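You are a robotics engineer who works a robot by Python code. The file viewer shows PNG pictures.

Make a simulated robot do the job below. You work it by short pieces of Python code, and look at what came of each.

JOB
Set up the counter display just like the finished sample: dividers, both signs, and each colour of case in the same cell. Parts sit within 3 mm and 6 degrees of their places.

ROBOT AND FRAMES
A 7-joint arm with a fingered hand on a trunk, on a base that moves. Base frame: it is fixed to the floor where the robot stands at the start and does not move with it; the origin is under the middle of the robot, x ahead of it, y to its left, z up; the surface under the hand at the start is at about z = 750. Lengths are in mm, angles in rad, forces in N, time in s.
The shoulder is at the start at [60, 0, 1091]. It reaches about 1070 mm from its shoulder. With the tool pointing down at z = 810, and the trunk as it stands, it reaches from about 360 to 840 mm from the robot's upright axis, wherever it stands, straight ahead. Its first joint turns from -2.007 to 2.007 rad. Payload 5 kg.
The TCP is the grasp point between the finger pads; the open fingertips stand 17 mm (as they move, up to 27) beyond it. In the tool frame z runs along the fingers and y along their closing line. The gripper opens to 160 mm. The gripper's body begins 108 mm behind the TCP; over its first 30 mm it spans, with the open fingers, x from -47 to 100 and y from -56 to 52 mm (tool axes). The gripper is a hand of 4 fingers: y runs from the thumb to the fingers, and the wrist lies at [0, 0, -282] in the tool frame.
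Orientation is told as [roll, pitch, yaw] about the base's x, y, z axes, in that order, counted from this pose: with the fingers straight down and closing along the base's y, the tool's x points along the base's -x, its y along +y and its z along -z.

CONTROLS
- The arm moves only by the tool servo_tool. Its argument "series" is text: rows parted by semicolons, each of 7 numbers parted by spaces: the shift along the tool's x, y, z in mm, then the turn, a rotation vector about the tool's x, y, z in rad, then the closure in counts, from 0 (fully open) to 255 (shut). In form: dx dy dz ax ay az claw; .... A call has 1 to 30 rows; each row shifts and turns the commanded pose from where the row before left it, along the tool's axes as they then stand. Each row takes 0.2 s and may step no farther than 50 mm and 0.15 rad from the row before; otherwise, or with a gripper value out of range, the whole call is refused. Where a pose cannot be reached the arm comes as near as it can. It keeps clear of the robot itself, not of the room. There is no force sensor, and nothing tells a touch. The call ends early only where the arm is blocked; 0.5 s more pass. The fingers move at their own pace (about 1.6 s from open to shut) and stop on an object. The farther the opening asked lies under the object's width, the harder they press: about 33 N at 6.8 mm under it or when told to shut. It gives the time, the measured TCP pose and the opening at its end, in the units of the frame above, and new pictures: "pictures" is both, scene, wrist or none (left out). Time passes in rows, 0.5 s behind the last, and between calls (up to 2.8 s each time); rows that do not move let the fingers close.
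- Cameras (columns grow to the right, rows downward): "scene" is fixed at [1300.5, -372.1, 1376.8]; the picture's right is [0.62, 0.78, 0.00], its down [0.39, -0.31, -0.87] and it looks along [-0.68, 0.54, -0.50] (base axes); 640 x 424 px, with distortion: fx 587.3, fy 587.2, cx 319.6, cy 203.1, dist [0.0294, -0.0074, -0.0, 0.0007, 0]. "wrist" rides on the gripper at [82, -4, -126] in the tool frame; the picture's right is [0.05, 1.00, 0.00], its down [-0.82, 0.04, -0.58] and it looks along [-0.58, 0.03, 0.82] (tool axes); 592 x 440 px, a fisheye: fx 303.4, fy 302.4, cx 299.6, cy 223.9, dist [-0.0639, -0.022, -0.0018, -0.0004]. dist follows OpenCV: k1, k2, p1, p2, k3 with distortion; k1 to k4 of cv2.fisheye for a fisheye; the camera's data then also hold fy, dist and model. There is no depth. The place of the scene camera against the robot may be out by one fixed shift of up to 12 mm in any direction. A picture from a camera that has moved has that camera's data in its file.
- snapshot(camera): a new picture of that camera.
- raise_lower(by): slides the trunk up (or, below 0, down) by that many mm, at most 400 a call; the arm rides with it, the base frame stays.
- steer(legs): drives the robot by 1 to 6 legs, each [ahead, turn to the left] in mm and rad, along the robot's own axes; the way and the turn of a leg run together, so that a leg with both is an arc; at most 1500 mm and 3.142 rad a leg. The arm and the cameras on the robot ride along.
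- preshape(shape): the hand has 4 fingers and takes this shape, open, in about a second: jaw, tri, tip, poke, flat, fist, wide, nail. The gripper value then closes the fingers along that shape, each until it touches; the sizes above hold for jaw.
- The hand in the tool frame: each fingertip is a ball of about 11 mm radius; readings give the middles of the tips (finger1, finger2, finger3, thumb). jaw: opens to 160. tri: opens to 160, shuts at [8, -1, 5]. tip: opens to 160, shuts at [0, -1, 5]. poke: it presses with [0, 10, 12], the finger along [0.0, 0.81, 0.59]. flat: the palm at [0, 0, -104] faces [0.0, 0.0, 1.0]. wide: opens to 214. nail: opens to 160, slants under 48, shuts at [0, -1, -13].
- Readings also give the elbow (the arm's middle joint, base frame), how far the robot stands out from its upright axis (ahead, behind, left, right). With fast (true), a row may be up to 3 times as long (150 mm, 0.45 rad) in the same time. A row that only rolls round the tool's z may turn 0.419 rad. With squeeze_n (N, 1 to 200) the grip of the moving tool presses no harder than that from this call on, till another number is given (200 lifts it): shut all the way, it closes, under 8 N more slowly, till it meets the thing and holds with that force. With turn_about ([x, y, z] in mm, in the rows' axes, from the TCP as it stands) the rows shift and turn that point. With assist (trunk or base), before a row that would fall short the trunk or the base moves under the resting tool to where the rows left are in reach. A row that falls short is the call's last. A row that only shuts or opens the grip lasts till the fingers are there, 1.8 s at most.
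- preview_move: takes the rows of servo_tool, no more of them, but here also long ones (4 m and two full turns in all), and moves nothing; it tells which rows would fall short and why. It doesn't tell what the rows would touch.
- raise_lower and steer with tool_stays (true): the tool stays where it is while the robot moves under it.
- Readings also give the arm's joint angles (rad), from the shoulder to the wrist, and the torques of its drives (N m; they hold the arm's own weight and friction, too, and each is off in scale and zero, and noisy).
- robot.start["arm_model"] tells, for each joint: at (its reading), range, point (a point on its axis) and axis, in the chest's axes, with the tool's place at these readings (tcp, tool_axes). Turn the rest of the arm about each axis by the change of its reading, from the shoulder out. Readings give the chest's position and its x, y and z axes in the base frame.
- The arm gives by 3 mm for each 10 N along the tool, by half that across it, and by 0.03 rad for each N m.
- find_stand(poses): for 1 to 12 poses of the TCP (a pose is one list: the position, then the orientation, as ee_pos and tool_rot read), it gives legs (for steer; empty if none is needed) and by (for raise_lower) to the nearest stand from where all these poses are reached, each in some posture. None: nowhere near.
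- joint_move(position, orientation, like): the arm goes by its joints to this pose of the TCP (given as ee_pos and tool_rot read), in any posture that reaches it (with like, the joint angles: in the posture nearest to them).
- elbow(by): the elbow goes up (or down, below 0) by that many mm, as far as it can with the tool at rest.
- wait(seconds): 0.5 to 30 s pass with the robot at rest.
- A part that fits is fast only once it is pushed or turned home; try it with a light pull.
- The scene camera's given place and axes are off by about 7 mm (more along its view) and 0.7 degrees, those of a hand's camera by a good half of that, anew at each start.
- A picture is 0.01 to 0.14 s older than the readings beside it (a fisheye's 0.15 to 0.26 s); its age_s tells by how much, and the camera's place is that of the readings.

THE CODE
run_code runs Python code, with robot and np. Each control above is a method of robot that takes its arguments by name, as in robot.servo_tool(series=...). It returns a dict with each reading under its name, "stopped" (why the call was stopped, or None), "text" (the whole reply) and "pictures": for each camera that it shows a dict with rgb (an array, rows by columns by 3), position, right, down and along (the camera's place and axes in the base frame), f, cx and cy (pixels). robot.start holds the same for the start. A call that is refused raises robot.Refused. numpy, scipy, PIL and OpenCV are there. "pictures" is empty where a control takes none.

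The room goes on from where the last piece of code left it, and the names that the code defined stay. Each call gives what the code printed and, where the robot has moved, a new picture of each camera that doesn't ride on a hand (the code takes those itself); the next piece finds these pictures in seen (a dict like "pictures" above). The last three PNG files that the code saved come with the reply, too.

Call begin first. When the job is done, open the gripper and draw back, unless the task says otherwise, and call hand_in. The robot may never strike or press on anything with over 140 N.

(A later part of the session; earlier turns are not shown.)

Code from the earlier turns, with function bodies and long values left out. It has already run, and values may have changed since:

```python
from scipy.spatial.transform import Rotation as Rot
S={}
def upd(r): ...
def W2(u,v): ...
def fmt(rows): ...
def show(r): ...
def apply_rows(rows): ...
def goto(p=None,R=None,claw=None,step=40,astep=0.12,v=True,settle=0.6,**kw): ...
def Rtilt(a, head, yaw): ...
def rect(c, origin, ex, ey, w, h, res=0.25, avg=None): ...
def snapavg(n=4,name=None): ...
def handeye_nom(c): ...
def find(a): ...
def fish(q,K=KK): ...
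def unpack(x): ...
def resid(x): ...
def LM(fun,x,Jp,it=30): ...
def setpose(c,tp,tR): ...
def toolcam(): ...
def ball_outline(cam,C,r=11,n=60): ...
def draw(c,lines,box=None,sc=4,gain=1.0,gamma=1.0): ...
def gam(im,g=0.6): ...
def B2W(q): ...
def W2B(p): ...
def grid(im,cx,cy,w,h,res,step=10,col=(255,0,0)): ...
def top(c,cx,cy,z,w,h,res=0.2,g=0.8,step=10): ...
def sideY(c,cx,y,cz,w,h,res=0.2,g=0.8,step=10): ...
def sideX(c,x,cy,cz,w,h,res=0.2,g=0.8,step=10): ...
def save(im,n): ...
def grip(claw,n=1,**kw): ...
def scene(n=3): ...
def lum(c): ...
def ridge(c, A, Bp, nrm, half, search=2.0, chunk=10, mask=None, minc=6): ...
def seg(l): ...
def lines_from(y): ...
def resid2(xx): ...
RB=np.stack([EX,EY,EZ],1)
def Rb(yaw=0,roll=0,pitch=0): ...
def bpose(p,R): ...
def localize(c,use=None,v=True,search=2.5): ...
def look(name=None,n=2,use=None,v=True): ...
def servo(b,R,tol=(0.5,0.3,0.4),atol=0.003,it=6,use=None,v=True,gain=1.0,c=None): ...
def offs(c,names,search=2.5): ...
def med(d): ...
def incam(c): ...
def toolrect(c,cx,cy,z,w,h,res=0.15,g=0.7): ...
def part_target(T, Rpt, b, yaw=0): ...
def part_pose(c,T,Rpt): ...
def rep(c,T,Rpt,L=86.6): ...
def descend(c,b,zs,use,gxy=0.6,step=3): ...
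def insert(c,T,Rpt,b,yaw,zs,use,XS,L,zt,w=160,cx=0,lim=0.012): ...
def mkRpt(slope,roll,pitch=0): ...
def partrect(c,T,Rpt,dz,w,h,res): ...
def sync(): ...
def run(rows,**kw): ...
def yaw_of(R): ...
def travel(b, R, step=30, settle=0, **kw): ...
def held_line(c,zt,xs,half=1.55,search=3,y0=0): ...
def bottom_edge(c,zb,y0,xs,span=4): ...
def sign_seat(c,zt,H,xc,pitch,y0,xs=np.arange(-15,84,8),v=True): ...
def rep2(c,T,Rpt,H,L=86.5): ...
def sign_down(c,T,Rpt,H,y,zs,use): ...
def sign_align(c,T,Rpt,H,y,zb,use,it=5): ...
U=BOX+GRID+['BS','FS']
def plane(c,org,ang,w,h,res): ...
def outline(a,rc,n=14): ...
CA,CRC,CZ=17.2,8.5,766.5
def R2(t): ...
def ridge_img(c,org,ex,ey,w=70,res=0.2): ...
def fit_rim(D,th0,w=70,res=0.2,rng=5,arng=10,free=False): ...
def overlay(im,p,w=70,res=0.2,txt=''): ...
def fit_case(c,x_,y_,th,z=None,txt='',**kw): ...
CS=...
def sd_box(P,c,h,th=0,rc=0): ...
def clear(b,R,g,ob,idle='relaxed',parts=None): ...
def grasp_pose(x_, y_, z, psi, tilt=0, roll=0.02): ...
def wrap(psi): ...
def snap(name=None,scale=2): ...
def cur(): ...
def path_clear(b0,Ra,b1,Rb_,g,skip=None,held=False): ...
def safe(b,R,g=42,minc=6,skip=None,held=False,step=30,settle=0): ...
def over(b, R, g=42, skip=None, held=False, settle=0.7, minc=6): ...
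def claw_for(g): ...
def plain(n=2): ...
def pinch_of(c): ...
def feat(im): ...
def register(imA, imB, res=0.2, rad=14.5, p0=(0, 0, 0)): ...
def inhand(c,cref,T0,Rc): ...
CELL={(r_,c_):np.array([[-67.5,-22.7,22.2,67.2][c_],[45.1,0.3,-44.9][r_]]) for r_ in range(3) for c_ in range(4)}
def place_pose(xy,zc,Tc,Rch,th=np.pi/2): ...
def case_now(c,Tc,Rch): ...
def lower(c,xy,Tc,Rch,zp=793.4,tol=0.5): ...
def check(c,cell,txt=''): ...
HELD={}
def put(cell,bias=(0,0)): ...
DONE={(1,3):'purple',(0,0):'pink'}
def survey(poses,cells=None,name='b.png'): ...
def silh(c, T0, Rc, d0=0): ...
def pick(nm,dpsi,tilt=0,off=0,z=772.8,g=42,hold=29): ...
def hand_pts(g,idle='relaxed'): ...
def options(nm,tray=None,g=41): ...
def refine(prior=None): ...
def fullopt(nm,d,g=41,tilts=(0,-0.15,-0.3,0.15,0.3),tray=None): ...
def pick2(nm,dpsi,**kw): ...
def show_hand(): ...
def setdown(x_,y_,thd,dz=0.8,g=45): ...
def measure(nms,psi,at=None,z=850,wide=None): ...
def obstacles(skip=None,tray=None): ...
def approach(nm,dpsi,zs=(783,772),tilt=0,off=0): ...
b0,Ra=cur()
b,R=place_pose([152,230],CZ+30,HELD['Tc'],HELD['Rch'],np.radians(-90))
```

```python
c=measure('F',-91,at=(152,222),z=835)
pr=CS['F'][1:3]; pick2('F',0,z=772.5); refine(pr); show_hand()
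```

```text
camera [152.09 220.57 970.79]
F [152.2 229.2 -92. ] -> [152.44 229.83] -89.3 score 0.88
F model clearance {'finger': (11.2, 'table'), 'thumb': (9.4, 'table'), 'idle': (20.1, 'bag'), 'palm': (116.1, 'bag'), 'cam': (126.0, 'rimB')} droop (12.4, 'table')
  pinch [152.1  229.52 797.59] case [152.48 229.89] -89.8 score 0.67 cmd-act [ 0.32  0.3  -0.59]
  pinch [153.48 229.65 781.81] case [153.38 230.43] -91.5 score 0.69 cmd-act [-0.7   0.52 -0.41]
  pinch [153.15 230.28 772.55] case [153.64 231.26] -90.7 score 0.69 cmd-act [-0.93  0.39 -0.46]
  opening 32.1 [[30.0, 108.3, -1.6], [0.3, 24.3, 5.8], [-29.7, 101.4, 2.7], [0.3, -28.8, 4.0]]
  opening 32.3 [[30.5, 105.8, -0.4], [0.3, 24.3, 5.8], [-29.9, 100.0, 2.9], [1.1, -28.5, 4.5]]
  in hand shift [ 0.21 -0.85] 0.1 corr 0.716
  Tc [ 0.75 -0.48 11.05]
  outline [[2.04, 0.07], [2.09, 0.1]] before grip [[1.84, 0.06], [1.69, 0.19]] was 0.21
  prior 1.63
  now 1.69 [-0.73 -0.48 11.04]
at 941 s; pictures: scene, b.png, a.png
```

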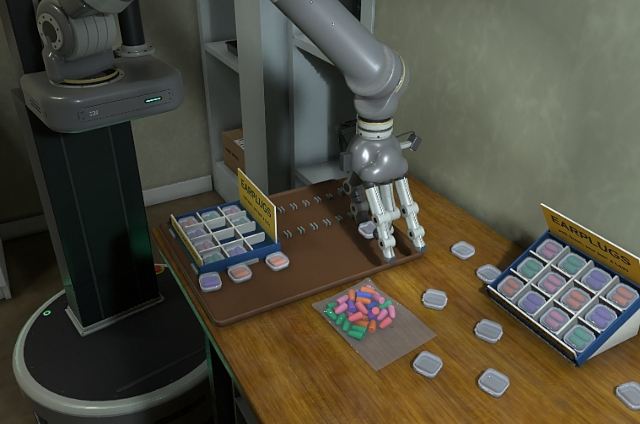

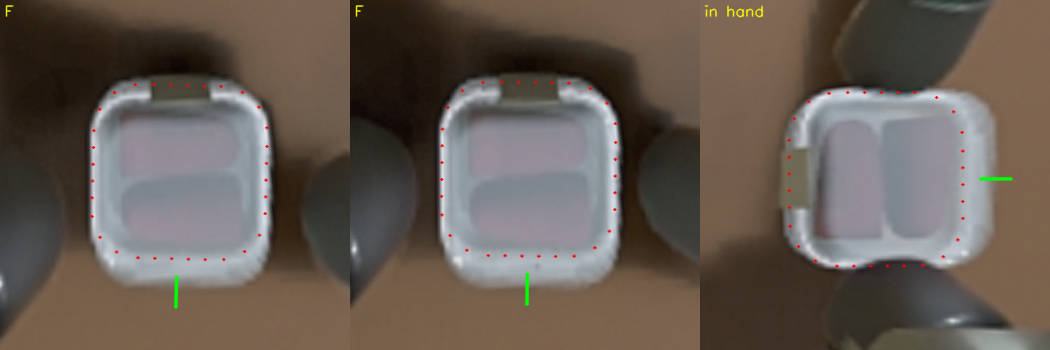

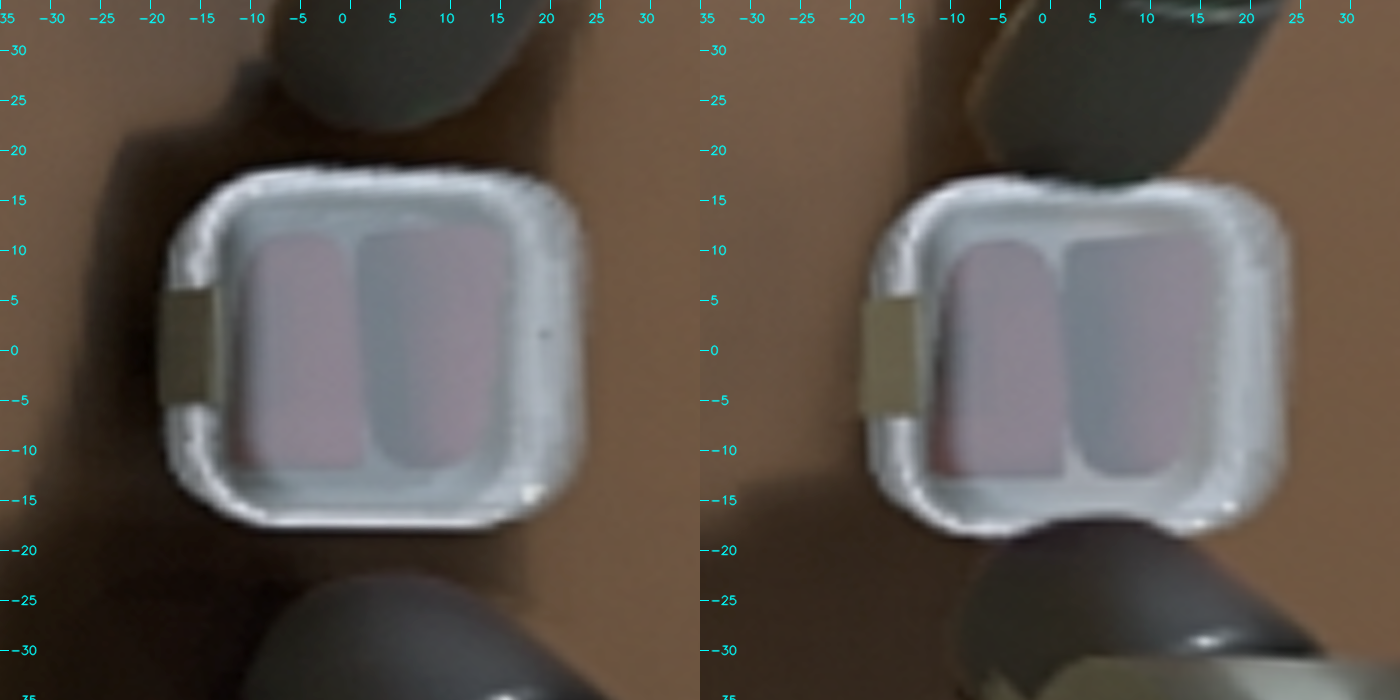

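```python
HELD['Rch']=HELD['Rc']@Rot.from_euler('z',np.radians(-0.4)).as_matrix()
put((1,1)); DONE[1,1]='pink'
for nm in CS: options(nm)
fullopt('A',180,42); fullopt('A',0,42)
```

```text
place clearance {'finger': (1.4, 'wx-45'), 'thumb': (0.2, 'wx0'), 'idle': (17.7, 'wx-90'), 'palm': (56.5, 'BS'), 'cam': (117.9, 'FS')} (33.6, 'BS')
loc [-24.78   0.24 813.98] ang mrad [  -2.2   19.  1574.6] sig [0.09 0.06 0.1 ] mad 0.32 {'left': 8, 'right': 13, 'LF': 20, 'LB': 5, 'SL': 8, 'SM': 11, 'SR': 10, 'BS': 13, 'FS': 20} d [ 0.3  -0.7  -0.41]
  in hand shift [-0.96 -0.5 ] -0.9 corr 0.232
  before release: case [-22.41  -0.07 786.92] 89.9 pinch z 793.0 cmd-act [ 0.72  0.24 -1.54] sig [0.09 0.05 0.1 ]
  landed (1, 1) off [-0.05 -0.44] turn -1.3 score 0.81
  signs {'BS': 0.1, 'FS': 0.0} q7 -2.435
A orange +90 7 fin (11.9, 'table') th (6.5, 'C') idle (26.3, 'BS') droop (13.1, 'table')
A orange -90 -173 fin (5.9, 'C') th (10.1, 'table') idle (9.5, 'FS') droop (-2.8, 'C')
A 180 0 -173 {'finger': (5.6, 'C'), 'thumb': (10.1, 'table'), 'idle': (9.5, 'FS'), 'palm': (28.5, 'BS'), 'cam': (90.3, 'BS')} (-2.8, 'C')
A 180 -0.15 -173 {'finger': (5.4, 'C'), 'thumb': (10.1, 'table'), 'idle': (4.9, 'wx90'), 'palm': (22.3, 'BS'), 'cam': (77.4, 'BS')} (-2.8, 'C')
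A 180 -0.3 -173 {'finger': (5.0, 'C'), 'thumb': (9.4, 'BS'), 'idle': (0.1, 'wx90'), 'palm': (13.5, 'BS'), 'cam': (65.3, 'BS')} (-4.0, 'wx90')
A 180 0.15 -173 {'finger': (5.6, 'C'), 'thumb': (10.1, 'table'), 'idle': (14.3, 'FS'), 'palm': (36.2, 'BS'), 'cam': (95.1, 'bag')} (-1.9, 'C')
A 180 0.3 -173 {'finger': (5.5, 'C'), 'thumb': (10.1, 'table'), 'idle': (18.1, 'E'), 'palm': (46.8, 'BS'), 'cam': (76.7, 'bag')} (0.4, 'C')
A 0 0 7 {'finger': (11.9, 'table'), 'thumb': (6.1, 'C'), 'idle': (26.3, 'BS'), 'palm': (27.8, 'BS'), 'cam': (40.1, 'BS')} (13.1, 'table')
A 0 -0.15 7 {'finger': (11.9, 'table'), 'thumb': (6.2, 'C'), 'idle': (29.5, 'table'), 'palm': (35.8, 'BS'), 'cam': (46.5, 'BS')} (8.6, 'table')
A 0 -0.3 7 {'finger': (11.9, 'table'), 'thumb': (6.2, 'C'), 'idle': (24.3, 'table'), 'palm': (46.6, 'BS'), 'cam': (51.6, 'BS')} (4.2, 'table')
A 0 0.15 7 {'finger': (11.9, 'table'), 'thumb': (6.0, 'C'), 'idle': (20.8, 'BS'), 'palm': (21.7, 'BS'), 'cam': (30.4, 'BS')} (8.6, 'table')
A 0 0.3 7 {'finger': (11.9, 'table'), 'thumb': (5.7, 'C'), 'idle': (13.6, 'BS'), 'palm': (13.0, 'BS'), 'cam': (19.8, 'BS')} (4.2, 'table')
at 959 s; pictures: scene, b.png, a.png
```

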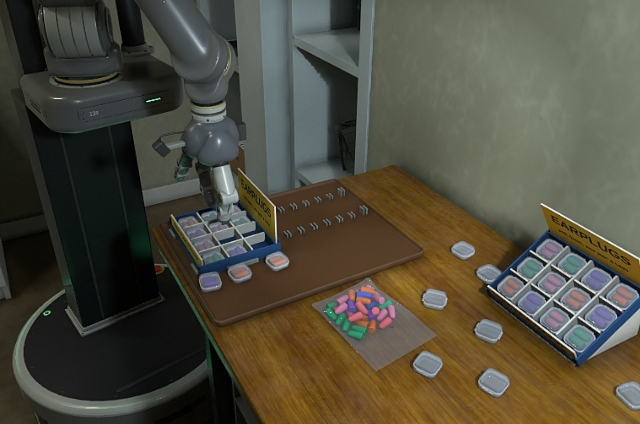

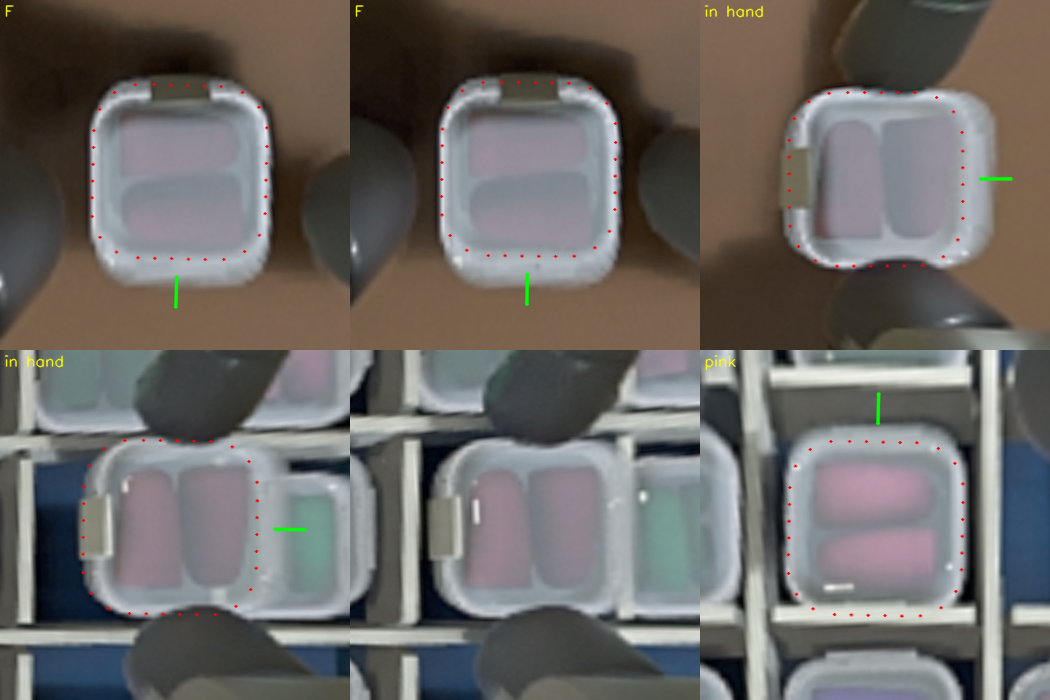

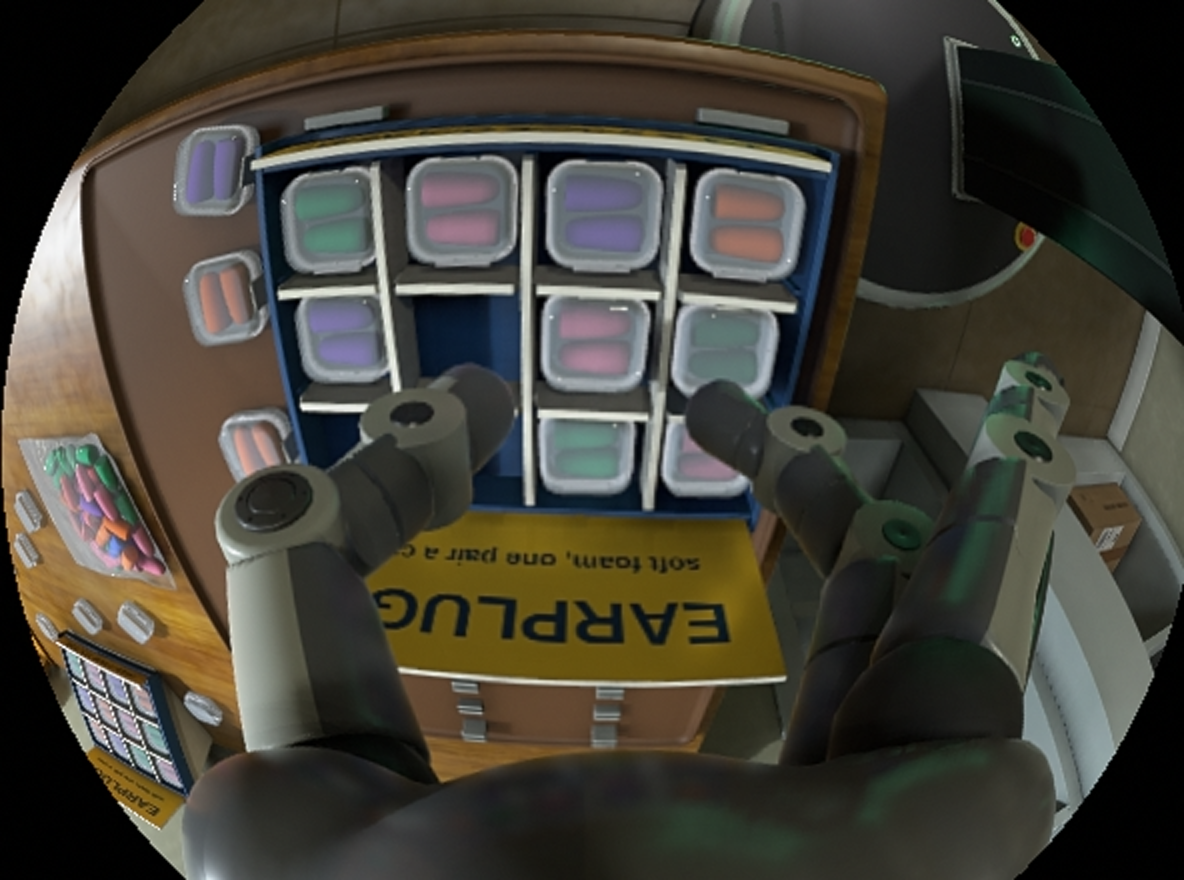

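```python
pick2('A',0,z=772.5,off=0.5); print(HELD.get('low'))
setdown(166,232,88)
```

```text
A model clearance {'finger': (11.3, 'table'), 'thumb': (6.2, 'C'), 'idle': (26.1, 'BS'), 'palm': (27.2, 'BS'), 'cam': (39.2, 'BS')} droop (12.4, 'table')
  pinch [120.98  56.04 796.56] case [121.59  55.47] 6.9 score 0.69 cmd-act [ 0.75 -0.44  0.44]
  pinch [121.85  57.06 784.12] case [120.33  55.96] 7.9 score 0.6 cmd-act [ 0.5  -1.48 -1.67]
  pinch [119.98  54.97 771.88] case [118.56  55.57] 6.2 score 0.58 cmd-act [ 1.49 -0.18 -1.04]
  opening 32.4 [[30.1, 105.6, -0.9], [0.1, 25.4, 6.1], [-29.4, 101.7, 0.8], [-0.5, -28.4, 3.6]]
  opening 32.4 [[29.4, 93.8, 4.8], [0.1, 25.4, 6.1], [-29.7, 94.2, 3.7], [-0.5, -28.4, 3.6]]
  in hand shift [ 0.12 -1.34] 0.8 corr 0.944
  Tc [ 0.95 -0.7  10.36]
True
setdown clearance {'finger': (11.5, 'table'), 'thumb': (6.9, 'rimR'), 'idle': (17.9, 'holdbig'), 'palm': (109.2, 'bag'), 'cam': (100.5, 'BS')} (10.9, 'hold')
  case (array([167.6 , 231.15, 766.96]), np.float64(87.62815322494794), array([ 0., -0.])) pinch [167.07 232.12 772.34]
  lies at [165.5  234.06] 86.8 score 0.76
at 988 s; pictures: scene, b.png
```

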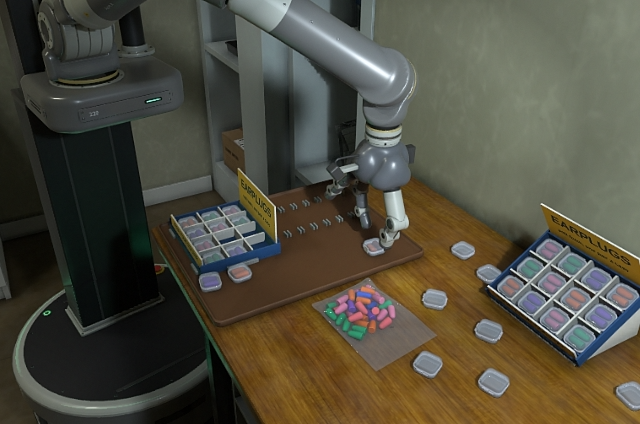

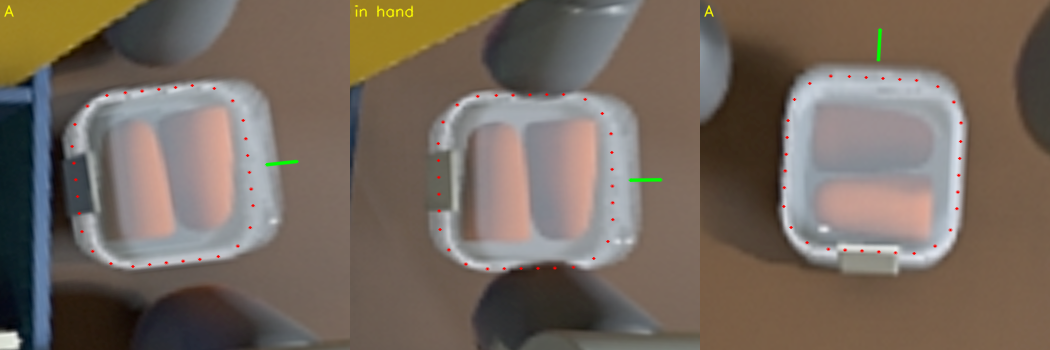

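```python
c=measure('A',-92,at=(165,225),z=835)
for cell in ((0,3),(0,2),(1,2)):
    for t in (0,-0.1,-0.15,-0.2,-0.25,-0.3,-0.35,-0.4):
        b,R=grasp_pose(*CELL[cell],793.4,-np.pi/2,t); ob=obstacles()
        a=clear(b,R,32,ob,'droop'); o=clear(b,R,46,ob)
        print(cell,t,{k:v for k,v in a.items()},'| open',o['idle'],o['thumb'])
        if cell[0]==1: break
fullopt('A',180,42,(0,-0.15,-0.3,-0.35))
```

```text
camera [163.8  223.84 969.54]
A [165.5 234.1  86.8] -> [166.55 231.9 ] 87.8 score 0.91
(0, 3) 0 {'finger': (2.1, 'wx90'), 'thumb': (1.4, 'wx45'), 'idle': (25.9, 'C'), 'palm': (45.9, 'BS'), 'cam': (61.9, 'BS')} | open (41.9, 'BS') (4.8, 'wx45')
(0, 3) -0.1 {'finger': (2.1, 'wx90'), 'thumb': (1.4, 'wx45'), 'idle': (24.4, 'C'), 'palm': (48.7, 'BS'), 'cam': (62.3, 'BS')} | open (43.8, 'BS') (4.8, 'wx45')
(0, 3) -0.15 {'finger': (2.1, 'wx90'), 'thumb': (1.4, 'wx45'), 'idle': (23.7, 'C'), 'palm': (50.5, 'BS'), 'cam': (63.0, 'BS')} | open (43.7, 'rimR') (4.8, 'wx45')
(0, 3) -0.2 {'finger': (2.1, 'wx90'), 'thumb': (1.4, 'wx45'), 'idle': (23.2, 'C'), 'palm': (52.5, 'BS'), 'cam': (64.0, 'BS')} | open (42.2, 'rimR') (4.8, 'wx45')
(0, 3) -0.25 {'finger': (2.1, 'wx90'), 'thumb': (1.4, 'wx45'), 'idle': (22.8, 'C'), 'palm': (54.8, 'BS'), 'cam': (65.2, 'BS')} | open (40.7, 'rimR') (4.8, 'wx45')
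(0, 3) -0.3 {'finger': (2.1, 'wx90'), 'thumb': (1.4, 'wx45'), 'idle': (22.4, 'C'), 'palm': (57.2, 'BS'), 'cam': (66.5, 'BS')} | open (39.2, 'rimR') (4.8, 'wx45')
(0, 3) -0.35 {'finger': (2.1, 'wx90'), 'thumb': (1.4, 'wx45'), 'idle': (22.2, 'C'), 'palm': (59.8, 'BS'), 'cam': (68.0, 'BS')} | open (37.7, 'rimR') (4.8, 'wx45')
(0, 3) -0.4 {'finger': (2.1, 'wx90'), 'thumb': (1.4, 'wx45'), 'idle': (21.5, 'table'), 'palm': (62.6, 'BS'), 'cam': (69.8, 'BS')} | open (36.2, 'rimR') (4.8, 'wx45')
(0, 2) 0 {'finger': (2.1, 'wx45'), 'thumb': (1.4, 'wx0'), 'idle': (-5.3, 'BS'), 'palm': (45.9, 'BS'), 'cam': (61.9, 'BS')} | open (10.0, 'BS') (4.8, 'wx0')
(0, 2) -0.1 {'finger': (2.1, 'wx45'), 'thumb': (1.4, 'wx0'), 'idle': (-4.0, 'BS'), 'palm': (48.7, 'BS'), 'cam': (62.3, 'BS')} | open (11.8, 'BS') (4.8, 'wx0')
(0, 2) -0.15 {'finger': (2.1, 'wx45'), 'thumb': (1.4, 'wx0'), 'idle': (-2.6, 'BS'), 'palm': (50.5, 'BS'), 'cam': (63.0, 'BS')} | open (13.2, 'BS') (4.8, 'wx0')
(0, 2) -0.2 {'finger': (2.1, 'wx45'), 'thumb': (1.4, 'wx0'), 'idle': (-0.4, 'BS'), 'palm': (52.5, 'BS'), 'cam': (64.0, 'BS')} | open (14.9, 'BS') (4.8, 'wx0')
(0, 2) -0.25 {'finger': (2.1, 'wx45'), 'thumb': (1.4, 'wx0'), 'idle': (2.0, 'BS'), 'palm': (54.8, 'BS'), 'cam': (65.2, 'BS')} | open (16.9, 'BS') (4.8, 'wx0')
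(0, 2) -0.3 {'finger': (2.1, 'wx45'), 'thumb': (1.4, 'wx0'), 'idle': (4.6, 'BS'), 'palm': (57.2, 'BS'), 'cam': (66.5, 'BS')} | open (19.1, 'BS') (4.8, 'wx0')
(0, 2) -0.35 {'finger': (2.1, 'wx45'), 'thumb': (1.4, 'wx0'), 'idle': (7.2, 'BS'), 'palm': (59.8, 'BS'), 'cam': (68.0, 'BS')} | open (21.5, 'BS') (4.8, 'wx0')
(0, 2) -0.4 {'finger': (2.1, 'wx45'), 'thumb': (1.4, 'wx0'), 'idle': (8.2, 'C'), 'palm': (62.6, 'BS'), 'cam': (69.8, 'BS')} | open (21.1, 'C') (4.8, 'wx0')
(1, 2) 0 {'finger': (2.1, 'wx45'), 'thumb': (1.4, 'wx0'), 'idle': (9.3, 'C'), 'palm': (57.3, 'BS'), 'cam': (53.6, 'BS')} | open (31.1, 'C') (4.8, 'wx0')
A 180 0 -92 {'finger': (10.2, 'rimR'), 'thumb': (10.1, 'table'), 'idle': (15.7, 'bag'), 'palm': (112.6, 'bag'), 'cam': (126.6, 'rimB')} (13.1, 'table')
A 180 -0.15 -92 {'finger': (10.2, 'rimR'), 'thumb': (10.1, 'table'), 'idle': (10.7, 'bag'), 'palm': (103.7, 'BS'), 'cam': (136.9, 'rimB')} (8.6, 'table')
A 180 -0.3 -92 {'finger': (10.2, 'rimR'), 'thumb': (10.1, 'table'), 'idle': (6.7, 'bag'), 'palm': (84.5, 'BS'), 'cam': (146.8, 'rimB')} (4.2, 'table')
A 180 -0.35 -92 {'finger': (10.1, 'rimR'), 'thumb': (10.1, 'table'), 'idle': (5.6, 'bag'), 'palm': (78.2, 'BS'), 'cam': (149.8, 'rimR')} (2.7, 'table')
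at 998 s; pictures: scene, b.png
```

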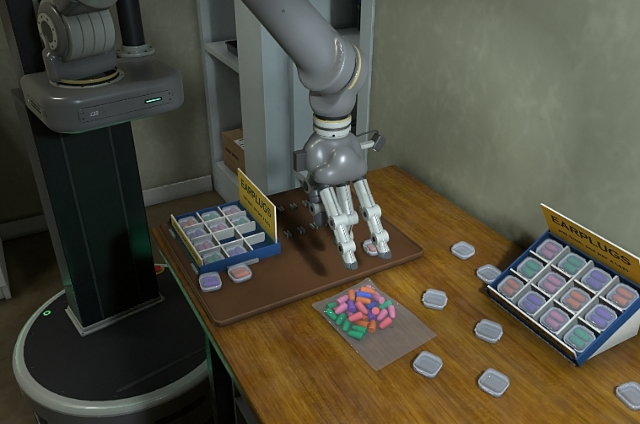

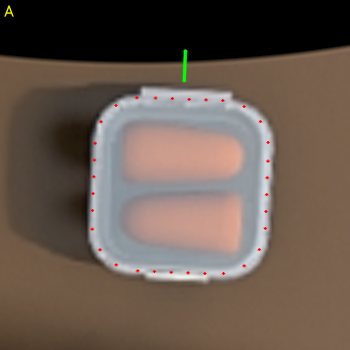

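```python
pr=CS['A'][1:3]; pick2('A',180,tilt=-0.26,z=772.6,hold=29.5); refine(pr); show_hand()
```

```text
A model clearance {'finger': (9.8, 'rimR'), 'thumb': (9.5, 'table'), 'idle': (7.4, 'bag'), 'palm': (89.3, 'BS'), 'cam': (143.6, 'rimB')} droop (4.7, 'table')
  pinch [166.04 233.25 798.97] case [167.46 231.84] 86.3 score 0.91 cmd-act [ 0.48 -1.35 -1.97]
  pinch [167.59 231.96 779.41] case [167.59 233.64] 86.9 score 0.87 cmd-act [-0.1  -1.43  0.62]
  pinch [166.48 231.98 773.84] case [167.24 232.69] 86.2 score 0.88 cmd-act [ 0.5  -0.64 -0.62]
  pinch z 773.7375483328
  opening 31.3 [[29.8, 98.0, 2.8], [0.8, 22.2, 5.4], [-29.7, 103.5, 0.5], [-0.9, -29.9, 3.6]]
  opening 30.2 [[30.3, 110.7, -4.2], [-0.2, 23.7, 6.1], [-30.1, 110.5, -4.0], [0.1, -28.2, 4.2]]
  in hand shift [0.01 1.39] -1.1 corr 0.574
  Tc [-1.04 -1.35 12.19]
  low match; using pre-grip pose
  outline [[-0.41, 0.09], [0.63, 0.12]] before grip [[-0.61, 0.14], [0.83, 0.15]] was 0.0
  prior -1.24
  now -0.17 [-1.21  0.03 12.17]
at 1012 s; pictures: scene, b.png, a.png
```

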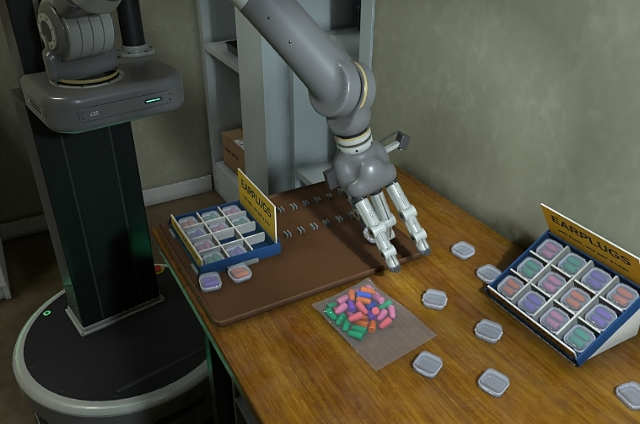

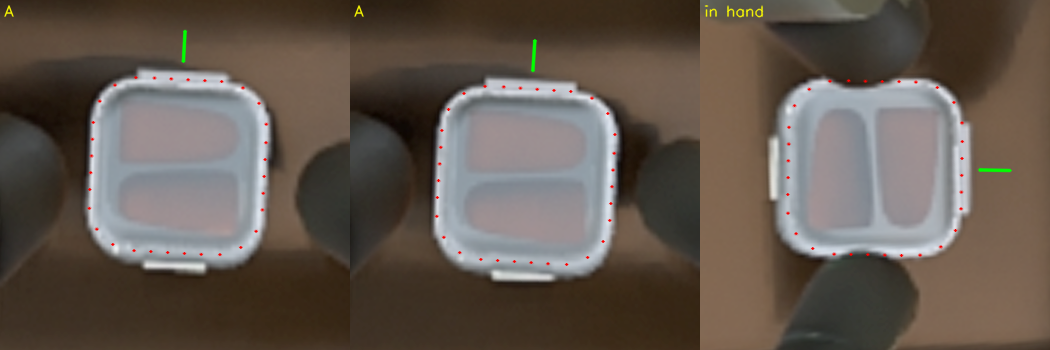

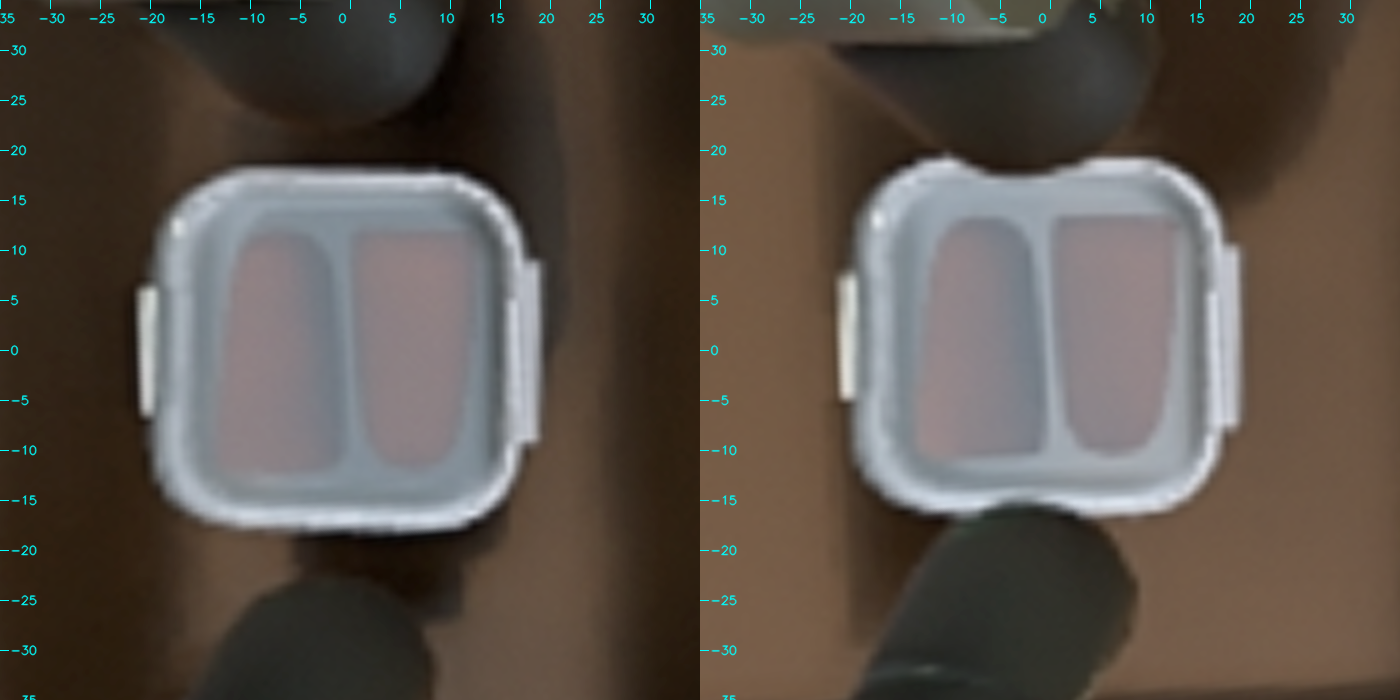

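```python
T0,Rc=HELD['T0'],HELD['Rc']
HELD['Tc']=T0+Rc[:,:2]@np.array([-0.3,1.4]); HELD['Rch']=Rc@Rot.from_euler('z',np.radians(-0.2)).as_matrix()
Tc,Rch=HELD['Tc'],HELD['Rch']; xy=CELL[0,3]
b,R=place_pose(xy+[0,-12],803,Tc,Rch); over(b,R,g=31,held=True)
c=look(None,3,U); print(S['r']['opening'],case_now(c,Tc,Rch))
save(draw(c,U,None,2),'a.png')
```

```text
loc [ 67.91  31.01 816.07] ang mrad [  255.9   -14.9 -1574.2] sig [0.11 0.09 0.2 ] mad 0.36 {'left': 9, 'right': 8, 'backout': 6, 'LF': 8, 'LB': 4, 'SM': 3, 'SR': 7, 'BS': 20, 'FS': 8} d [ 0.19 -0.82  0.28]
30.1 (array([ 66.72,  32.78, 804.  ]), np.float64(90.00669352729652), array([0.  , 0.01]))
Traceback (most recent call last):
  File "code124", line 6, in <module>
    save(draw(c,U,None,2),'a.png')
         ~~~~^^^^^^^^^^^^
  File "code15", line 20, in draw
    for uv,col in lines:
        ^^^^^^
ValueError: too many values to unpack (expected 2)
at 1017 s; pictures: scene
```

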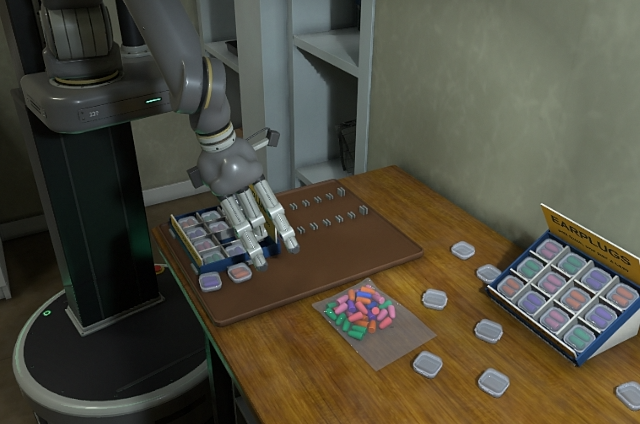

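```python
save(draw(c,[],None,2),'a.png')
im=rect(incam(c),Tc,Rch[:,0],Rch[:,1],70,70,0.1); save(np.hstack([grid(gam(im,0.9),0,0,70,70,0.1,5,(0,255,255)),top(c,67,45,780.5,70,70,0.1,0.8,5)]),'b.png')
```

```text
at 1017 s; pictures: a.png, b.png
```

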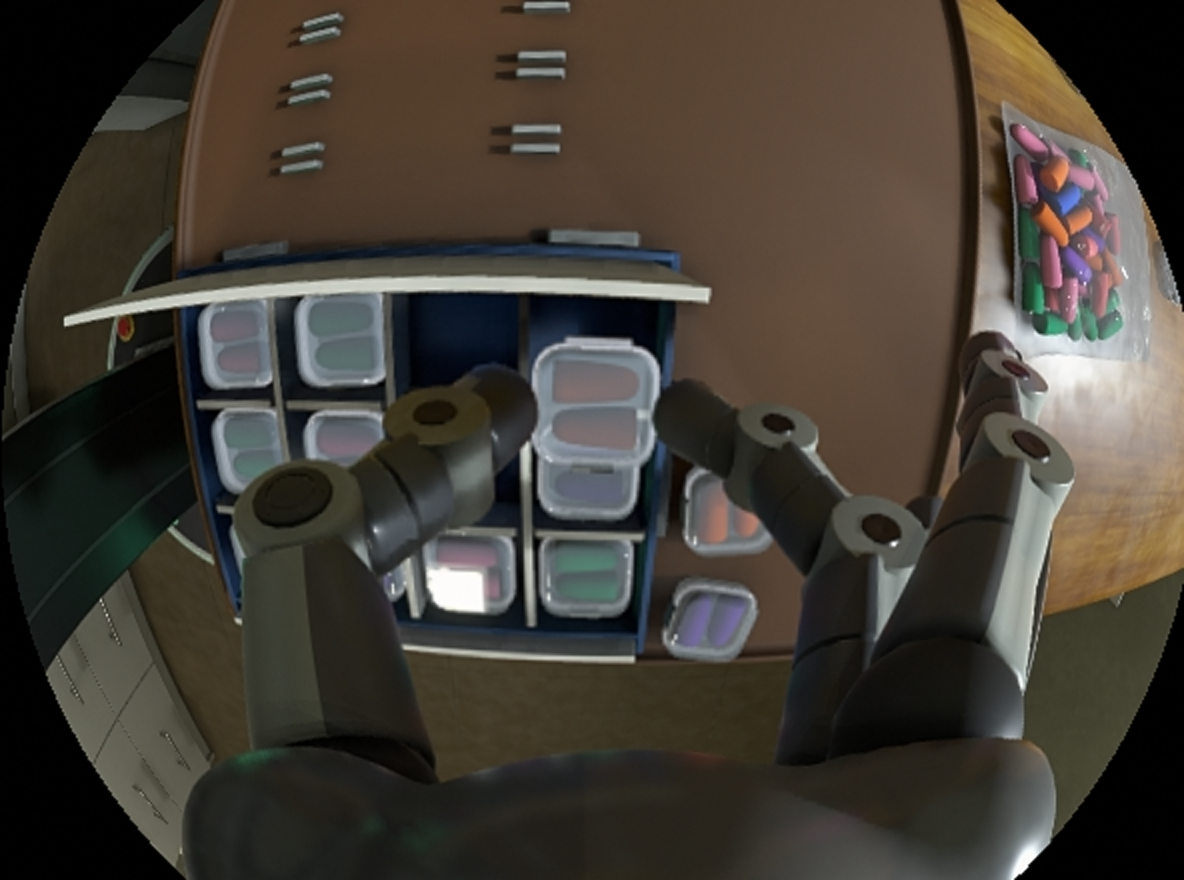

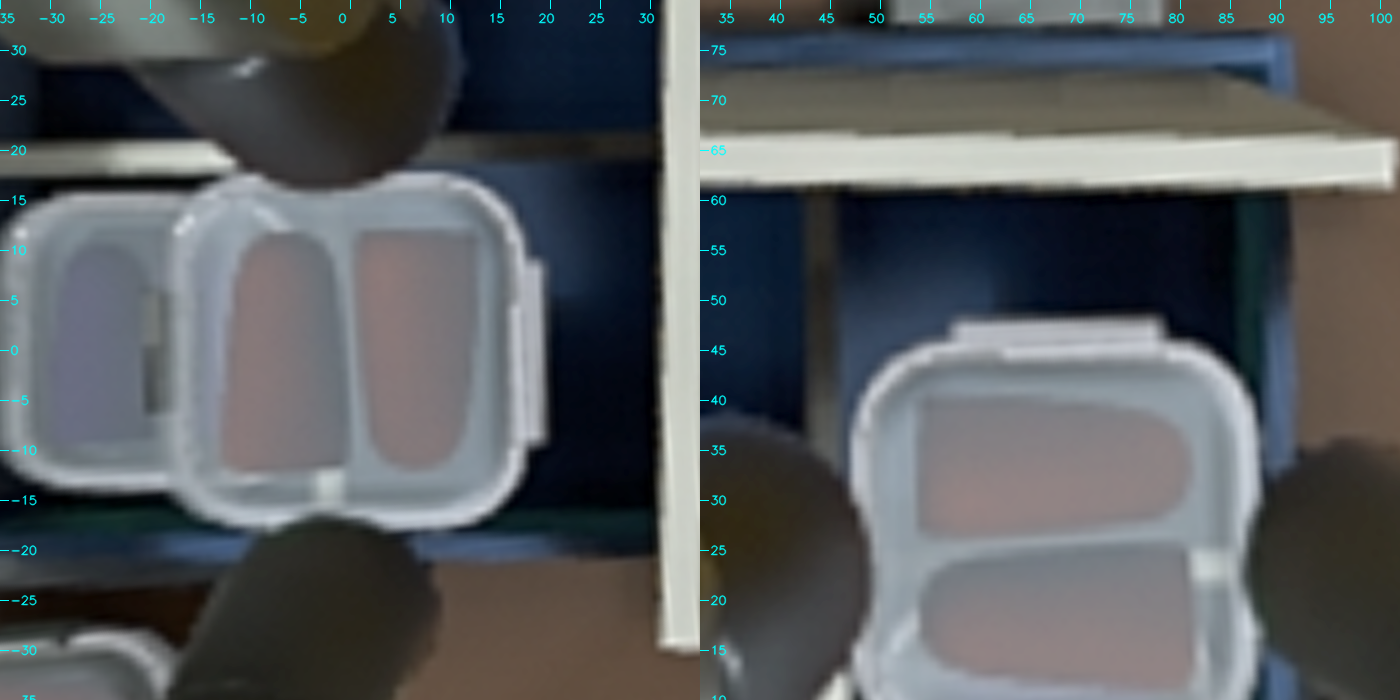

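```python
def put_rest(cell,c,zp=793.6,bias=(0,0)):
    Tc,Rch=HELD['Tc'],HELD['Rch']; xy=CELL[cell]+np.array(bias); ap=np.array([0,[-12,0,6][cell[0]]])
    b,R=place_pose(xy+ap*0.15,797,Tc,Rch); goto(S['cp']+B2W(b)-c['ep'],step=3,v=False); c=look(None,2,U)
    c=lower(c,xy,Tc,Rch,zp); i0=rect(incam(c),Tc,Rch[:,0],Rch[:,1],70,70,0.2)
    return c,i0
def release(cell,i0):
    ap=np.array([0,[-12,0,6][cell[0]]])
    r=grip(claw_for(46))
    goto(S['cp']+[0,0,25]+RB@np.r_[ap*0.6,0],step=8,v=False); c=look(None,3,U,v=False); p,s,ov2=check(c,cell,HELD['k'][0]); print('  signs',med(offs(c,['BS','FS'],6)))
    save(np.hstack([gam(i0,0.8),ov2]),'b.png'); save(draw(c,[],None,2),'a.png'); return c
c,i0=put_rest((0,3),c); print(S['r']['opening'])
save(np.hstack([grid(gam(rect(incam(c),Tc,Rch[:,0],Rch[:,1],70,70,0.1),0.9),0,0,70,70,0.1,5,(0,255,255)),top(c,67,45,780.5,70,70,0.1,0.8,5)]),'b.png')
```

```text
loc [ 67.77  42.22 809.62] ang mrad [  258.1   -14.5 -1572.1] sig [0.13 0.12 0.28] mad 0.27 {'left': 6, 'right': 7, 'LF': 11, 'LB': 3, 'SM': 2, 'SR': 8, 'BS': 20, 'FS': 7} d [ 0.08 -1.28  0.6 ]
  before release: case [ 66.76  45.84 787.  ] 90.1 pinch z 794.2 cmd-act [ 1.61 -1.13 -1.79] sig [0.14 0.13 0.25]
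30.2
at 1024 s; pictures: scene, b.png
```

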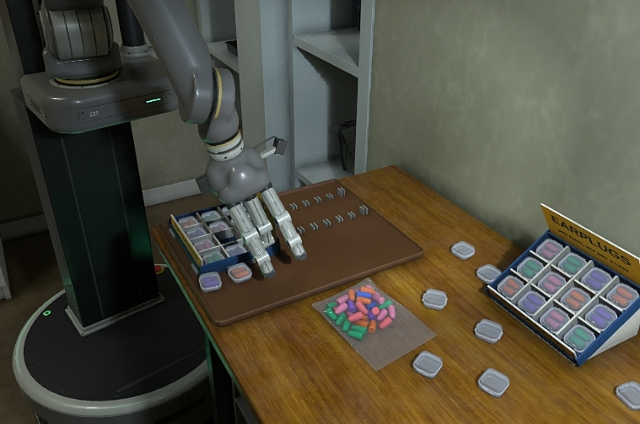

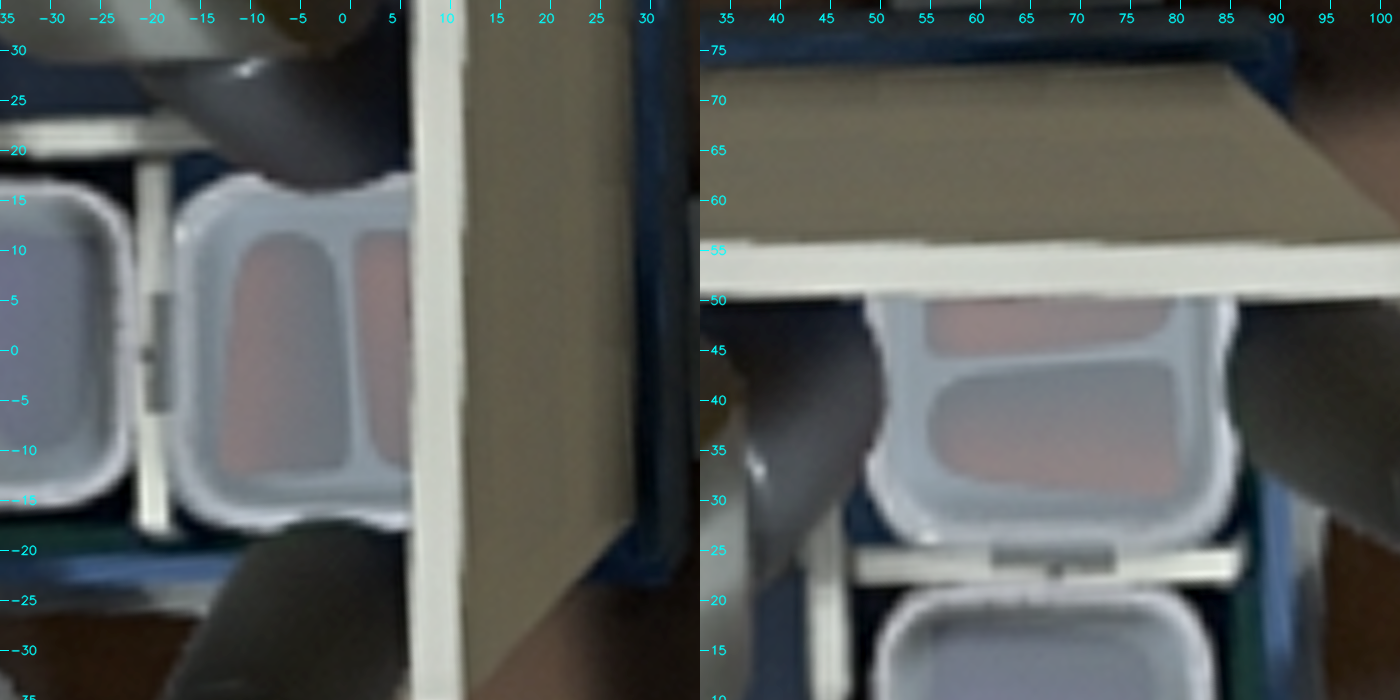

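```python
c=release((0,3),i0); DONE[0,3]='orange'
```

```text
landed (0, 3) off [-0.7  -1.04] turn -1.0 score 0.81
  signs {'BS': -0.1, 'FS': 0.2}
at 1028 s; pictures: scene, b.png, a.png
```

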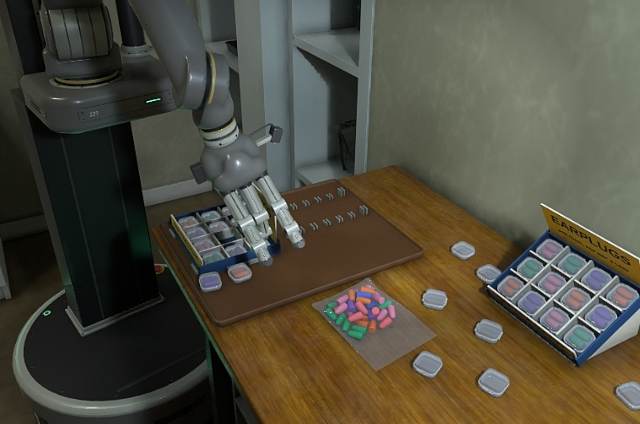

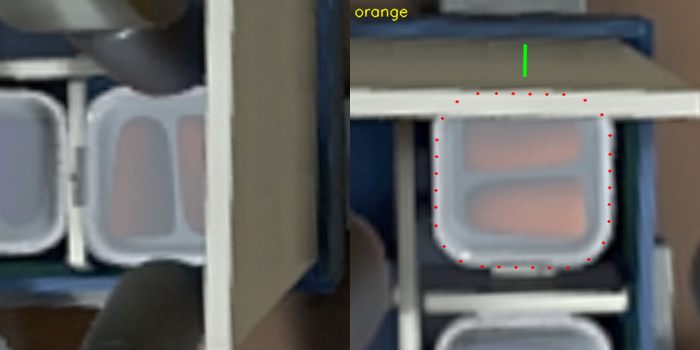

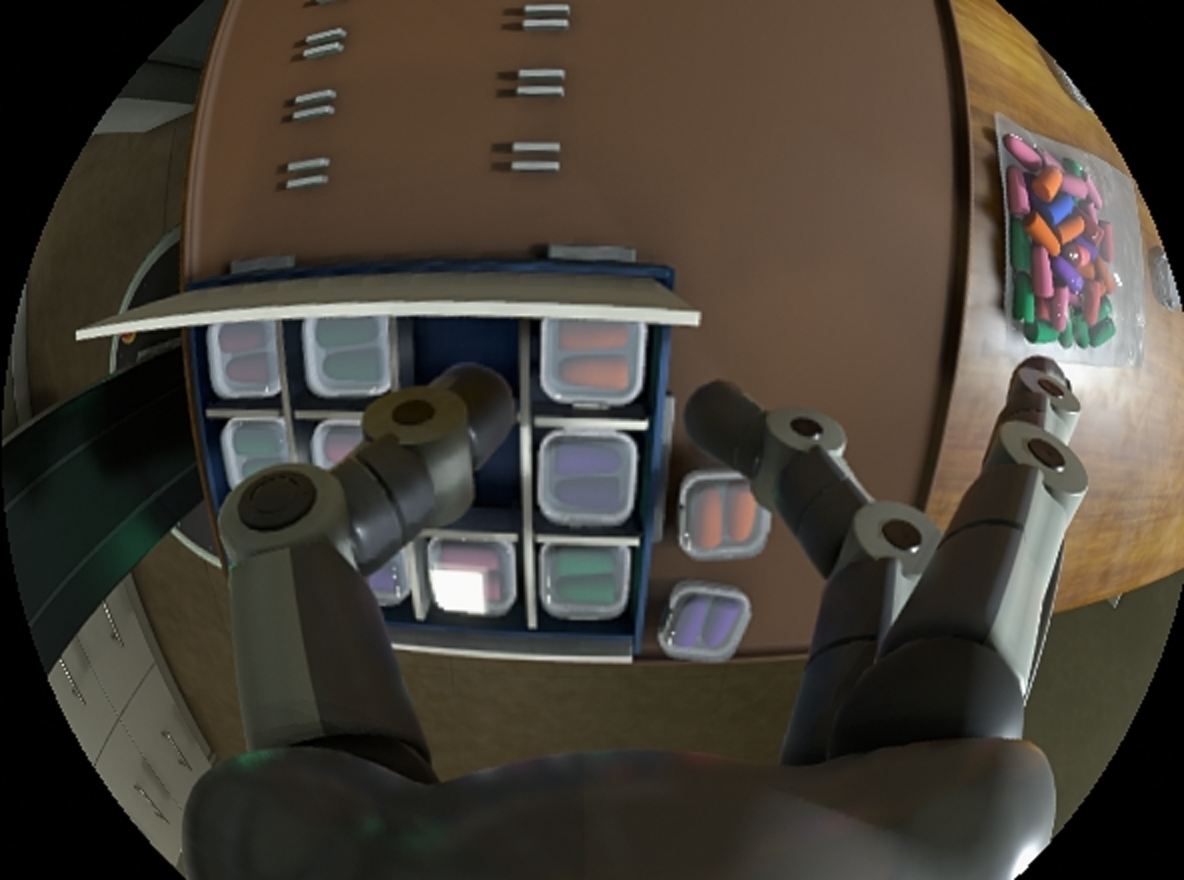

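```python
c=measure('CE',-176,at=(121,-45),z=845,wide=160)
k=CS['C']
for dy in (8,12,16,20,25,30):
    tr={**CS,'C':['orange',k[1],k[2]+dy,k[3]]}; print('push',dy); fullopt('C',180,42,(0,0.15),tr)
save(np.hstack([top(c,121,-45,CZ,100,120,0.125,0.8,5)]),'a.png')
```

```text
camera [119.63 -45.13 978.46]
C [121.1 -18.    3.9] -> [121.41 -17.13] 3.9 score 0.91
E [120.4 -71.6 -11.1] -> [120.53 -70.45] -10.5 score 0.89
push 8
C 180 0 -176 {'finger': (-2.9, 'E'), 'thumb': (9.9, 'stopR'), 'idle': (33.9, 'rimF'), 'palm': (42.1, 'BS'), 'cam': (109.1, 'BS')} (1.0, 'rimF')
C 180 0.15 -176 {'finger': (-2.8, 'E'), 'thumb': (9.9, 'stopR'), 'idle': (29.5, 'table'), 'palm': (47.4, 'BS'), 'cam': (104.3, 'bag')} (-3.5, 'rimF')
push 12
C 180 0 -176 {'finger': (-0.1, 'E'), 'thumb': (9.9, 'stopR'), 'idle': (31.3, 'rimF'), 'palm': (39.5, 'BS'), 'cam': (107.1, 'BS')} (1.0, 'rimF')
C 180 0.15 -176 {'finger': (0.1, 'E'), 'thumb': (9.9, 'stopR'), 'idle': (27.6, 'rimF'), 'palm': (45.1, 'BS'), 'cam': (102.9, 'bag')} (-3.5, 'rimF')
push 16
C 180 0 -176 {'finger': (2.8, 'E'), 'thumb': (9.9, 'stopR'), 'idle': (28.9, 'rimF'), 'palm': (37.1, 'BS'), 'cam': (105.2, 'BS')} (1.0, 'rimF')
C 180 0.15 -176 {'finger': (3.0, 'E'), 'thumb': (9.9, 'stopR'), 'idle': (25.0, 'rimF'), 'palm': (43.0, 'BS'), 'cam': (101.7, 'bag')} (-2.9, 'rimF')
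push 20
C 180 0 -176 {'finger': (5.7, 'E'), 'thumb': (10.1, 'table'), 'idle': (26.9, 'rimF'), 'palm': (34.9, 'BS'), 'cam': (103.4, 'BS')} (-0.1, 'E')
C 180 0.15 -176 {'finger': (6.0, 'E'), 'thumb': (10.1, 'table'), 'idle': (22.7, 'rimF'), 'palm': (41.1, 'BS'), 'cam': (100.5, 'bag')} (-0.7, 'rimF')
push 25
C 180 0 -176 {'finger': (9.3, 'E'), 'thumb': (10.1, 'table'), 'idle': (24.7, 'rimF'), 'palm': (32.4, 'BS'), 'cam': (101.3, 'BS')} (-3.7, 'E')
C 180 0.15 -176 {'finger': (9.6, 'E'), 'thumb': (10.1, 'table'), 'idle': (20.3, 'rimF'), 'palm': (38.9, 'BS'), 'cam': (99.2, 'bag')} (-2.7, 'E')
push 30
C 180 0 -176 {'finger': (11.9, 'table'), 'thumb': (10.1, 'table'), 'idle': (23.1, 'rimF'), 'palm': (30.2, 'BS'), 'cam': (99.4, 'BS')} (-6.4, 'E')
C 180 0.15 -176 {'finger': (11.9, 'table'), 'thumb': (10.1, 'table'), 'idle': (18.5, 'rimF'), 'palm': (37.1, 'BS'), 'cam': (98.2, 'bag')} (-4.9, 'E')
at 1034 s; pictures: scene, b.png, a.png
```

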